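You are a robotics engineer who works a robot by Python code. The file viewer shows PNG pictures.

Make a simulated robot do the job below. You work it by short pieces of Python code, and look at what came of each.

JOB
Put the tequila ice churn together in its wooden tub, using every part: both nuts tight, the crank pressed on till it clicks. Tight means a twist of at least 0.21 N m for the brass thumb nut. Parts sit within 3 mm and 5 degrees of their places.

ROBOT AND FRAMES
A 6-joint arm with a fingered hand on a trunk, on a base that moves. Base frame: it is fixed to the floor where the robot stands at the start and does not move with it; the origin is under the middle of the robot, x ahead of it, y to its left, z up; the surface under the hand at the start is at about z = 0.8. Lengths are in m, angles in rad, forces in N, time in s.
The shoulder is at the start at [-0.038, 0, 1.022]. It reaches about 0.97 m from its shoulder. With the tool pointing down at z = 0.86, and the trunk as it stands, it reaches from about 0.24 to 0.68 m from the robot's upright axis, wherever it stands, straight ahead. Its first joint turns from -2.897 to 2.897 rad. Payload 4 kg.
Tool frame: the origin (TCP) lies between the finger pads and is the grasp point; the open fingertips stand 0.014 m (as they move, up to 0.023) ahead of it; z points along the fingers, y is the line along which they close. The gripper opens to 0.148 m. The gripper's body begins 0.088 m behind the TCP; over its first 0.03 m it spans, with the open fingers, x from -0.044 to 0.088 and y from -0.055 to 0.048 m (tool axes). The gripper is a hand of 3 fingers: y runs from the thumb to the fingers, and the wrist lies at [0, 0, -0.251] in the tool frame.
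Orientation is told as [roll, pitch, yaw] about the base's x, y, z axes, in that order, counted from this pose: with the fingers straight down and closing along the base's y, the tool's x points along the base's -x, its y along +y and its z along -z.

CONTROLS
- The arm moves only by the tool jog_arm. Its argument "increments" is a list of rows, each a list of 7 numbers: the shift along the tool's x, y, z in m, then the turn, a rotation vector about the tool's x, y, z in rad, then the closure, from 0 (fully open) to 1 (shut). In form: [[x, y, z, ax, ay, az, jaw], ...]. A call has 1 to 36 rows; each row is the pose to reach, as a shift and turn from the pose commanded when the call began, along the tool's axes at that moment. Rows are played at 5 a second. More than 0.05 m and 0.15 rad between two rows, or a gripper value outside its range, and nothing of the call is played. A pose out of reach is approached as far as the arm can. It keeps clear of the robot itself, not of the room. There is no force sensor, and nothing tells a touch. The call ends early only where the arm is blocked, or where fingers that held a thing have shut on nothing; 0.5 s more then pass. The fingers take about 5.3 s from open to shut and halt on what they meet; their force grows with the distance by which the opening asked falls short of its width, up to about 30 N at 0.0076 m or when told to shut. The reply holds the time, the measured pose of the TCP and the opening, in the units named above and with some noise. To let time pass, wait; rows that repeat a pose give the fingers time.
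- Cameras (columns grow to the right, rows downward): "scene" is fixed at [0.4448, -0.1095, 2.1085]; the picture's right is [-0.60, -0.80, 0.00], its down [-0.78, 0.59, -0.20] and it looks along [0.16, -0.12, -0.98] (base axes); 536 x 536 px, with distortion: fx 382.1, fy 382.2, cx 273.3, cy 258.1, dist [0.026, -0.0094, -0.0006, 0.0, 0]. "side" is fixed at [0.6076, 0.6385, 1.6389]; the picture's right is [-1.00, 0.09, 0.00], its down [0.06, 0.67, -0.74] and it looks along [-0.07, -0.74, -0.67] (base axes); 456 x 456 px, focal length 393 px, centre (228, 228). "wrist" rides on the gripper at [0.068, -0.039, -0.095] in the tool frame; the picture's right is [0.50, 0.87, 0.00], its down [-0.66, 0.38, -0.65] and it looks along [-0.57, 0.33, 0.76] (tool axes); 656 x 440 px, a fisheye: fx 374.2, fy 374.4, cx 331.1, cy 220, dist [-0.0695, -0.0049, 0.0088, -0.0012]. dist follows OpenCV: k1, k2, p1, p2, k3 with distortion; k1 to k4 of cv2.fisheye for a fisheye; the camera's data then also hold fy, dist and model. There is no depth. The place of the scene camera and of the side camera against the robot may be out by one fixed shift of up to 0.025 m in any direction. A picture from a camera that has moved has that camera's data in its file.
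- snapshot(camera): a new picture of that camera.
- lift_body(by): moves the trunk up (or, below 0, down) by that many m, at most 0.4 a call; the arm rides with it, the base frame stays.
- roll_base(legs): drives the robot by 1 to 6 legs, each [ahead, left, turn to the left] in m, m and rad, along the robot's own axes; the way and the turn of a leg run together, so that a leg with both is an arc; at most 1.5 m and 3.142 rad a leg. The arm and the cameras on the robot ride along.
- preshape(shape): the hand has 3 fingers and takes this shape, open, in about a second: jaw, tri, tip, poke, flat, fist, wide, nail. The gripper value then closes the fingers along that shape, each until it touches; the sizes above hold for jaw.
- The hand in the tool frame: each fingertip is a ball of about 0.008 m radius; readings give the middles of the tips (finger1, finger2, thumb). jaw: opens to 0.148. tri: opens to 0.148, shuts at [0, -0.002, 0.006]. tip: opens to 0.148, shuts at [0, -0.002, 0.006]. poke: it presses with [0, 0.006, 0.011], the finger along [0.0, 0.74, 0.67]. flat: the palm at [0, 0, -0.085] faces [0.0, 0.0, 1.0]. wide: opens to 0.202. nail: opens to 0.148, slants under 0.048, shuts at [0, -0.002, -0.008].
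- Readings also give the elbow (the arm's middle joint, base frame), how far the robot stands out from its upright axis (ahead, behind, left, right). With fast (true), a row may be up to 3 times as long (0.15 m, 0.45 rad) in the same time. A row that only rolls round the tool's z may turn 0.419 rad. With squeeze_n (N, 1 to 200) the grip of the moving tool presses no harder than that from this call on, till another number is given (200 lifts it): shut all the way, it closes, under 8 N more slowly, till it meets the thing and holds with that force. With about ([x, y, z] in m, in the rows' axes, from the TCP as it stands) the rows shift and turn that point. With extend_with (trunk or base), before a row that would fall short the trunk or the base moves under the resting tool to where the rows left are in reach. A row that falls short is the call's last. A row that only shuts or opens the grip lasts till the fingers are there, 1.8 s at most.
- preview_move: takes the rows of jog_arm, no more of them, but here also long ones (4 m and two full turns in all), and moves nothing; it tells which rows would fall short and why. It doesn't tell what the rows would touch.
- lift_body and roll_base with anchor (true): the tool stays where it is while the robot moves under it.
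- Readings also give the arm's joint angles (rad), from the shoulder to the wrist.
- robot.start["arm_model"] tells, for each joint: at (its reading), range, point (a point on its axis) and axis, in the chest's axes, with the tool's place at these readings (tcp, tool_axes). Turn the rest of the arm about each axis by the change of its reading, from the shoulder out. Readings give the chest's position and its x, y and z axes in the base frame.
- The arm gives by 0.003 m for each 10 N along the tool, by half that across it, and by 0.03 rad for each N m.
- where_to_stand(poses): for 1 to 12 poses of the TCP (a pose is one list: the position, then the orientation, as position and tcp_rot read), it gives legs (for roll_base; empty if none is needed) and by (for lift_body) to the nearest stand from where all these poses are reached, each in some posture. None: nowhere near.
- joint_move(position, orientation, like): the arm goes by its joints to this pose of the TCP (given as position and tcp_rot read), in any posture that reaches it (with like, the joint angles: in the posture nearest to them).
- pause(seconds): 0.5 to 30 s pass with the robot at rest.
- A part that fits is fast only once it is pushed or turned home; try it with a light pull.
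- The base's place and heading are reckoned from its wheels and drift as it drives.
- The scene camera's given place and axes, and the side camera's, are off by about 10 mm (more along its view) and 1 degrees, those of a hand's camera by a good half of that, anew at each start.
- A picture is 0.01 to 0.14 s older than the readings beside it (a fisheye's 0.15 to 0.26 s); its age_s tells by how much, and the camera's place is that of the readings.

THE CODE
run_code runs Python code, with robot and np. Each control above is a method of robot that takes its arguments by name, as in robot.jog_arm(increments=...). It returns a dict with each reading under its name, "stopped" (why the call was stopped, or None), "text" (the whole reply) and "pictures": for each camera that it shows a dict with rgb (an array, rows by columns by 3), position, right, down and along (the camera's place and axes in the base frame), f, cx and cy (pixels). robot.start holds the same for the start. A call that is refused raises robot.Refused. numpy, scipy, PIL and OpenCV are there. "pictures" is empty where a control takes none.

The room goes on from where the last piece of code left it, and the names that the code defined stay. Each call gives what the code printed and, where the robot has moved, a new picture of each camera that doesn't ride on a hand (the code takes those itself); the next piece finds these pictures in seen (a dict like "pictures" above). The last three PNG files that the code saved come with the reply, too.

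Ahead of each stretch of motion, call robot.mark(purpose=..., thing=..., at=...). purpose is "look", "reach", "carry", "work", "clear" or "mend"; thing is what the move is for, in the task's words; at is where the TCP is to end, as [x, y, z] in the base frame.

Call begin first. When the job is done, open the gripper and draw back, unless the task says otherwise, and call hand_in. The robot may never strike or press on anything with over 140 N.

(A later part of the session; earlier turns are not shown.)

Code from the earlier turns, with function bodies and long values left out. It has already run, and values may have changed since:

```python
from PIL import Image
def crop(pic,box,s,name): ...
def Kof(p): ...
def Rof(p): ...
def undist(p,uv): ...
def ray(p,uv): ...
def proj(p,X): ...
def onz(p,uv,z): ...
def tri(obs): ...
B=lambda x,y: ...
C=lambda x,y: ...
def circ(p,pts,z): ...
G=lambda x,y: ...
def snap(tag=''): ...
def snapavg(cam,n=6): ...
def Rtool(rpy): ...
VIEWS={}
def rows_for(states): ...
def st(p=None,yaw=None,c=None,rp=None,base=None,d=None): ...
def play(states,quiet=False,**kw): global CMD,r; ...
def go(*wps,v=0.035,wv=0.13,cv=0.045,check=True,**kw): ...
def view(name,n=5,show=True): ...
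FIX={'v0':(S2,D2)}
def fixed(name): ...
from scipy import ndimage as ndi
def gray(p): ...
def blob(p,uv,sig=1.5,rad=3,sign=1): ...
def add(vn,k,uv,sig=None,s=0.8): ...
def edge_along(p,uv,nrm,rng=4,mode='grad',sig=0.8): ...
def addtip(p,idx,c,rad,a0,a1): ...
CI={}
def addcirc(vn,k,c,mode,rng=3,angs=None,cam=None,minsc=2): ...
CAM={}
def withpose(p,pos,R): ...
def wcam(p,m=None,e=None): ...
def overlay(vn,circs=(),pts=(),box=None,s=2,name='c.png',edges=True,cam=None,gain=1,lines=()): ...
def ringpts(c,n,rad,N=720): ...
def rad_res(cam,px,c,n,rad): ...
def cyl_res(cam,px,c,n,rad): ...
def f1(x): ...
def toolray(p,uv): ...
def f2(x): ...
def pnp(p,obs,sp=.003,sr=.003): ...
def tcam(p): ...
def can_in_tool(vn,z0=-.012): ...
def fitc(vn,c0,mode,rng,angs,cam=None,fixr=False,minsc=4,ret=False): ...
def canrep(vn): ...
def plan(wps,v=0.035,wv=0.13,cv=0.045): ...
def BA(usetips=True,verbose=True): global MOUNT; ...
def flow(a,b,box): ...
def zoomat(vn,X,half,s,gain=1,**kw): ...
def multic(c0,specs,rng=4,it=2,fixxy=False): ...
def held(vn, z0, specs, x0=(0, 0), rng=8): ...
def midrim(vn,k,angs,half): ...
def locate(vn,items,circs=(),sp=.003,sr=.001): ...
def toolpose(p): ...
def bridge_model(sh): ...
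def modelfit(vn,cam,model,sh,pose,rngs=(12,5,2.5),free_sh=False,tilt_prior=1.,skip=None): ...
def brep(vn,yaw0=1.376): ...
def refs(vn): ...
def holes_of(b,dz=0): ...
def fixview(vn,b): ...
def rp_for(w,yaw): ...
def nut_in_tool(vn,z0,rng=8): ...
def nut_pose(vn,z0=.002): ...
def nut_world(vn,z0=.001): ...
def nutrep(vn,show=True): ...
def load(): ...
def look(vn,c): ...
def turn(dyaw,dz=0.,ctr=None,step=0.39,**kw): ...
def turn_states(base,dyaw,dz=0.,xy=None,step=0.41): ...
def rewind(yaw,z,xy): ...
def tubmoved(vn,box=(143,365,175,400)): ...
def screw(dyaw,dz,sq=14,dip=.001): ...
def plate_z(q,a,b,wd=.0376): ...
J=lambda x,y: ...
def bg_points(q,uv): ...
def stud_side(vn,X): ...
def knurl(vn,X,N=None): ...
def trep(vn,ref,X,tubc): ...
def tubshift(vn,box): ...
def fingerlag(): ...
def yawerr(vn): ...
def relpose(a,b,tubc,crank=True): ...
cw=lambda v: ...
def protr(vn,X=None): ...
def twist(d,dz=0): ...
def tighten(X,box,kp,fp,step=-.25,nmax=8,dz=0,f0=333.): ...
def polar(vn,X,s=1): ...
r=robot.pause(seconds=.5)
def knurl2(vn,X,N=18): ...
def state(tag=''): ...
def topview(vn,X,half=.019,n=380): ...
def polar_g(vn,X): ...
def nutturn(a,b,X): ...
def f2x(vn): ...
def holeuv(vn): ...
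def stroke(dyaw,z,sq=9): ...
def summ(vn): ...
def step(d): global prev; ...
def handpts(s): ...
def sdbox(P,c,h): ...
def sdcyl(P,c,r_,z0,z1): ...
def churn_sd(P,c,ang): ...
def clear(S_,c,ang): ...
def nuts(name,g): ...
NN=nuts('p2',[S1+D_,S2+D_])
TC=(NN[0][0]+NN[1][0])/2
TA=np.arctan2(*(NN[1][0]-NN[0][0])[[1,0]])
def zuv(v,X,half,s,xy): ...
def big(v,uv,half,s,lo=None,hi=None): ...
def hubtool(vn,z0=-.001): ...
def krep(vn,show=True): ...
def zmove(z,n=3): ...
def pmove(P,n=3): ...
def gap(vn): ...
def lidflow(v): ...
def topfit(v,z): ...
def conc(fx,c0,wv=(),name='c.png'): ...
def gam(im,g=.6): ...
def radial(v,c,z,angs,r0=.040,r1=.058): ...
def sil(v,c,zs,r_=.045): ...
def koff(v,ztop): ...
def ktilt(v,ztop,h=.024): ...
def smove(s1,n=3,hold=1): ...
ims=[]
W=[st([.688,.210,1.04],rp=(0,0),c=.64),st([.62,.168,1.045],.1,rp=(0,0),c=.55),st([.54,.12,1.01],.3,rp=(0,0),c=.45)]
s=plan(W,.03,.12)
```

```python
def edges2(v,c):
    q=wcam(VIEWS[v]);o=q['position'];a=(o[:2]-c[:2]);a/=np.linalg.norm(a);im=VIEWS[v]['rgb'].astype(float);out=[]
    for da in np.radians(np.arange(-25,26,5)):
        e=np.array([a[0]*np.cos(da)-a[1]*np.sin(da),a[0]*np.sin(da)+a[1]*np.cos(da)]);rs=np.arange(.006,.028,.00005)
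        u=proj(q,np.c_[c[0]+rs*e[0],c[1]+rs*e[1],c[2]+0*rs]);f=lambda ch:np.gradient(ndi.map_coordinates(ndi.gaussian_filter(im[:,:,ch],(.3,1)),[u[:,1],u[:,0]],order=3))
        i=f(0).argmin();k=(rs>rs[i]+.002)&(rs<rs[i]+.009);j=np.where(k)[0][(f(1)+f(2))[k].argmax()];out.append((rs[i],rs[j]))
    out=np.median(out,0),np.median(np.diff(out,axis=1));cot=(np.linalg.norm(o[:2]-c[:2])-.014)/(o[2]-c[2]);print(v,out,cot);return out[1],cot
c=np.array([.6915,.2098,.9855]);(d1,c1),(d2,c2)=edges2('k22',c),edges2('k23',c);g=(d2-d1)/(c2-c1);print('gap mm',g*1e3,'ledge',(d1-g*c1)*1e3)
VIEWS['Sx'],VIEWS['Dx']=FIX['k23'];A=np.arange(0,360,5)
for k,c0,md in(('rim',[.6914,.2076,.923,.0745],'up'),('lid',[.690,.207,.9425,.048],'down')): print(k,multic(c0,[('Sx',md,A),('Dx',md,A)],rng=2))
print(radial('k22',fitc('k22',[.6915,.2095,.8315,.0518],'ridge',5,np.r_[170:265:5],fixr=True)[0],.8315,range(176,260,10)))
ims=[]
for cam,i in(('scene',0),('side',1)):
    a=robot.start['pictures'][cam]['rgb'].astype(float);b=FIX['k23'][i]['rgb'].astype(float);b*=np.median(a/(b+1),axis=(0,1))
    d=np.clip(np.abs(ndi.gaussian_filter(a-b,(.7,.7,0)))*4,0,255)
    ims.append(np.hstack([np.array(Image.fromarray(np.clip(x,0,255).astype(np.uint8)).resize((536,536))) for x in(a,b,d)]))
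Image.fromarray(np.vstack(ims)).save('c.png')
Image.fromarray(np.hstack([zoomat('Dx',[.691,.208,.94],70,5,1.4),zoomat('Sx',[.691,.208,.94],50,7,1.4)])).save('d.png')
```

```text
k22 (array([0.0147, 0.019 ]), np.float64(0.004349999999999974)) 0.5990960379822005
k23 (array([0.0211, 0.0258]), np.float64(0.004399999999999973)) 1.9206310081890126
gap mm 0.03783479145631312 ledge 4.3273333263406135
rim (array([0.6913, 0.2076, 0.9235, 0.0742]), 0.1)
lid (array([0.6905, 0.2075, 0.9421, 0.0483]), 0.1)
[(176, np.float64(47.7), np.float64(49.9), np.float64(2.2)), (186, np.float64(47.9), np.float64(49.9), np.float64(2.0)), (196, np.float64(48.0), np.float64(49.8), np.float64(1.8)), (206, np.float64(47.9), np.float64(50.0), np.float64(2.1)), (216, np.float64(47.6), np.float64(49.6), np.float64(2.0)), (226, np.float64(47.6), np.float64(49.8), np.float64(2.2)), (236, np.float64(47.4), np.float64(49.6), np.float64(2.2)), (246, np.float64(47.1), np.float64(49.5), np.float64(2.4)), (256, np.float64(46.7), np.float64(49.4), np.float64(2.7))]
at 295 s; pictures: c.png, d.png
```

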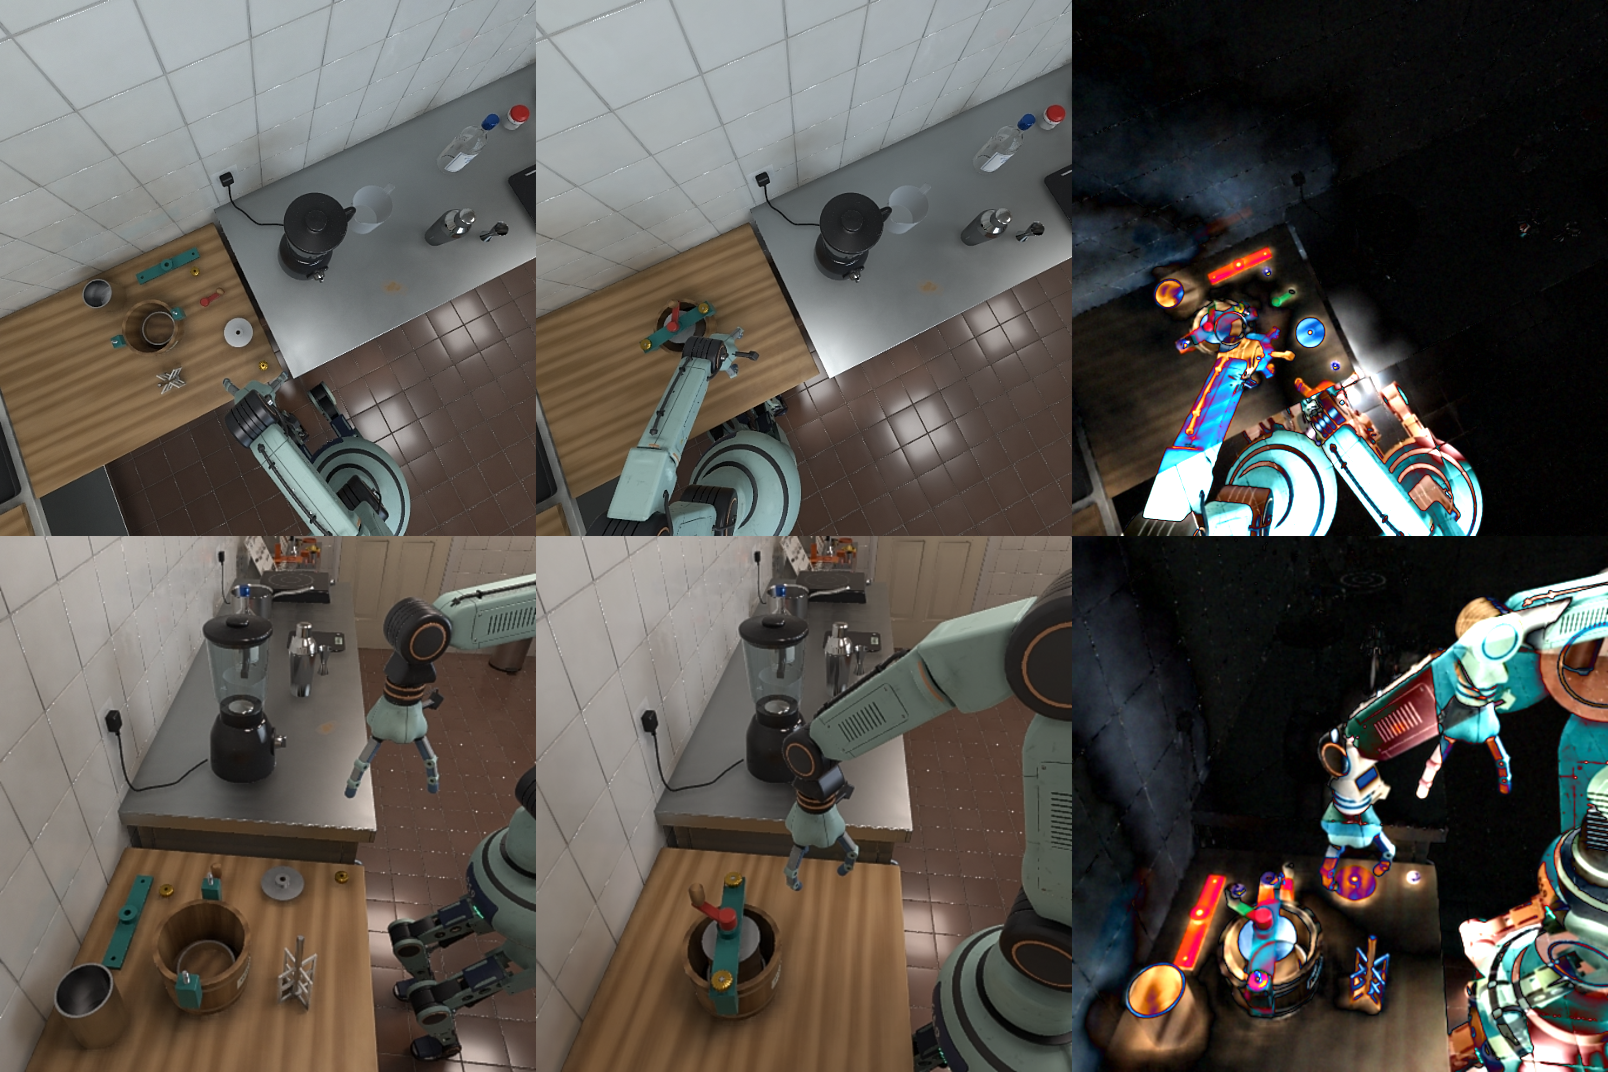

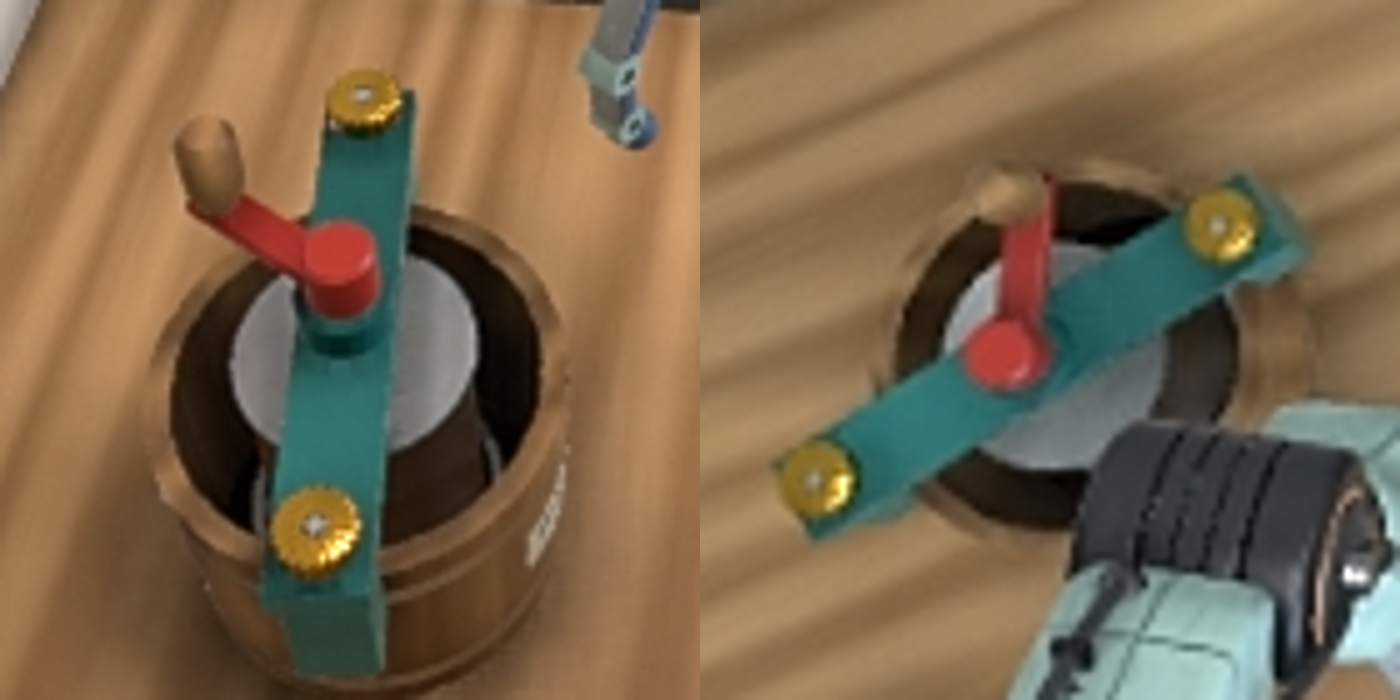

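```python
robot.mark(purpose='clear',thing='tequila ice churn',at=[.50,.09,1.09])
go(st([.50,.09,1.09],.1,c=0.),v=.03)
fixed('end');VIEWS['Sx'],VIEWS['Dx']=FIX['end'];print(topfit('end',1.010),topfit('k23',1.010));VIEWS['Sx'],VIEWS['Dx']=FIX['end']
E=nuts('end',[NN[0][0],NN[1][0]]);print(E)
VIEWS['Sx'],VIEWS['Dx']=FIX['end']
Image.fromarray(np.hstack([zoomat('Dx',[.691,.208,.94],70,5,1.4),zoomat('Sx',[.691,.208,.94],50,7,1.4)])).save('d.png')
VIEWS['Sx'],VIEWS['Dx']=robot.start['pictures']['scene'],robot.start['pictures']['side']
print('tub at start',multic([.6814,.1975,.9235,.0745],[('Sx','up',A),('Dx','up',A)],rng=2),'can start px',proj(CAM['S'],CI['can'][:3]),proj(CAM['S'],CI['can2'][:3]))
```

```text
t 297.4 cmd [0.5  0.09 1.09 0.   0.   0.1  0.  ] 
  err mm [0.2 0.  2.4] rot [0.001, -0.003, 0.098] w 0.1473 q [0.866, -0.077, 0.0, 2.124, 0.126, 1.005, -2.602] 
  tips [[0.071, 0.0414, 0.0066], [-0.0708, 0.0409, 0.006], [0.0003, -0.0822, 0.0065]] chest [0.2214, 0.3461, 1.1261] [0.2788, 0.3447, -0.007]
[162.8596 321.5608] [162.7596 321.6608]
[(array([0.685 , 0.1135, 0.9845]), [[0.0, 0.0], [-0.0, -0.0]]), (array([0.6979, 0.3017, 0.9835]), [[0.1, 0.1], [-0.2, -0.0]])]
tub at start (array([0.6813, 0.1984, 0.9239, 0.0743]), 0.1) can start px [ 96.3899 293.0724] [ 64.6097 290.8321]
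at 297 s; pictures: scene, side, d.png
```

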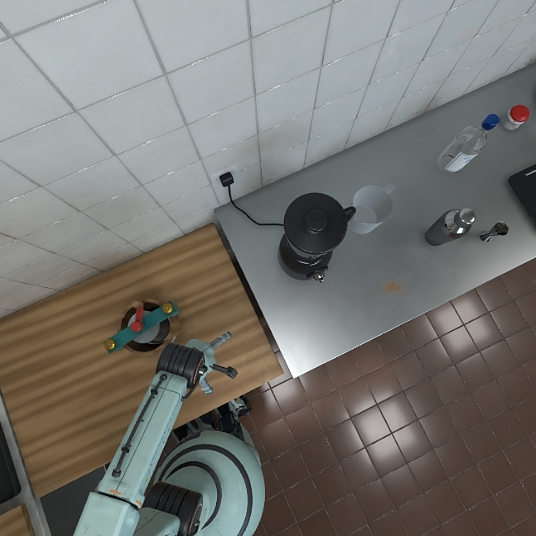

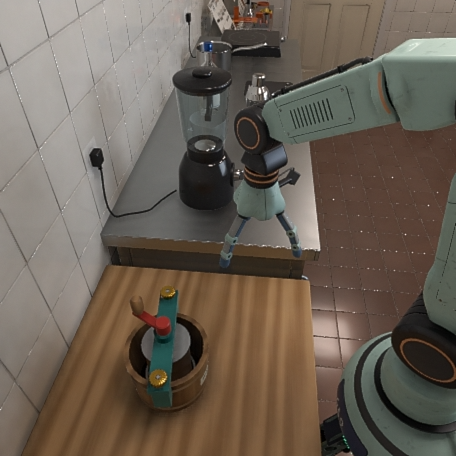

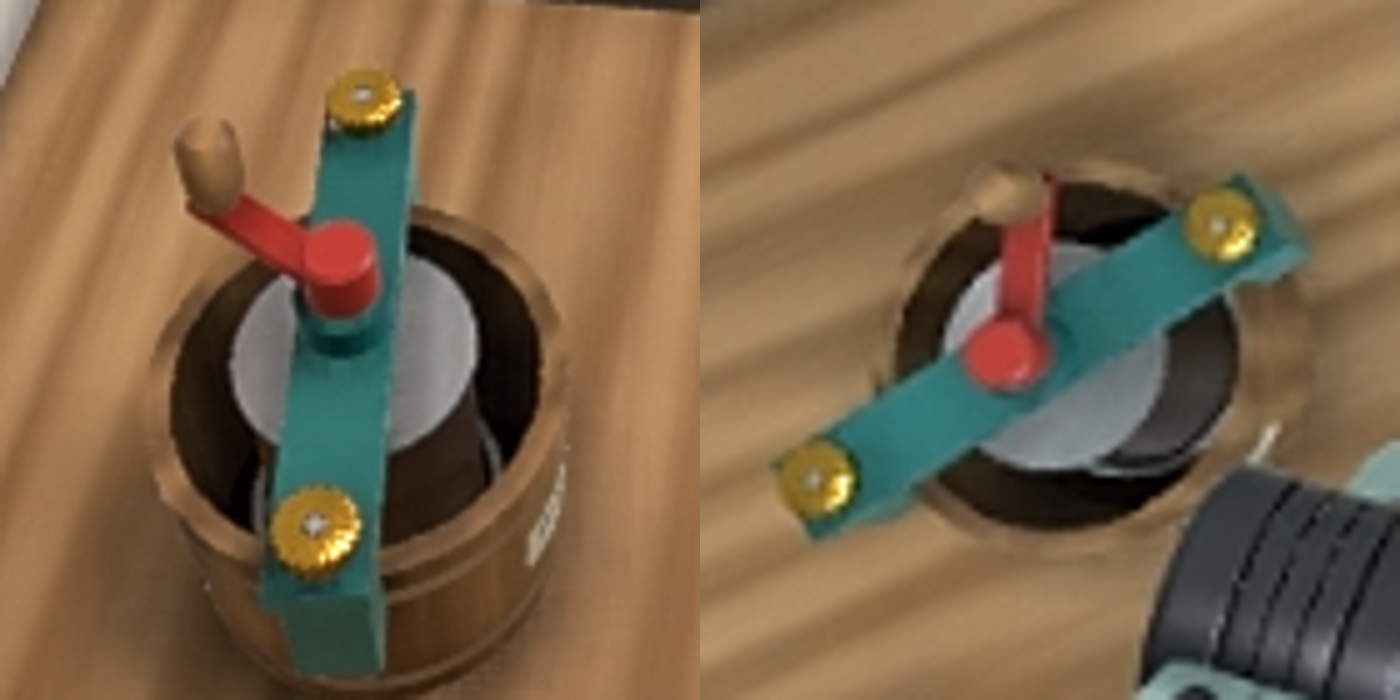

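Request:
hand_in()

```text
Handed in.
```

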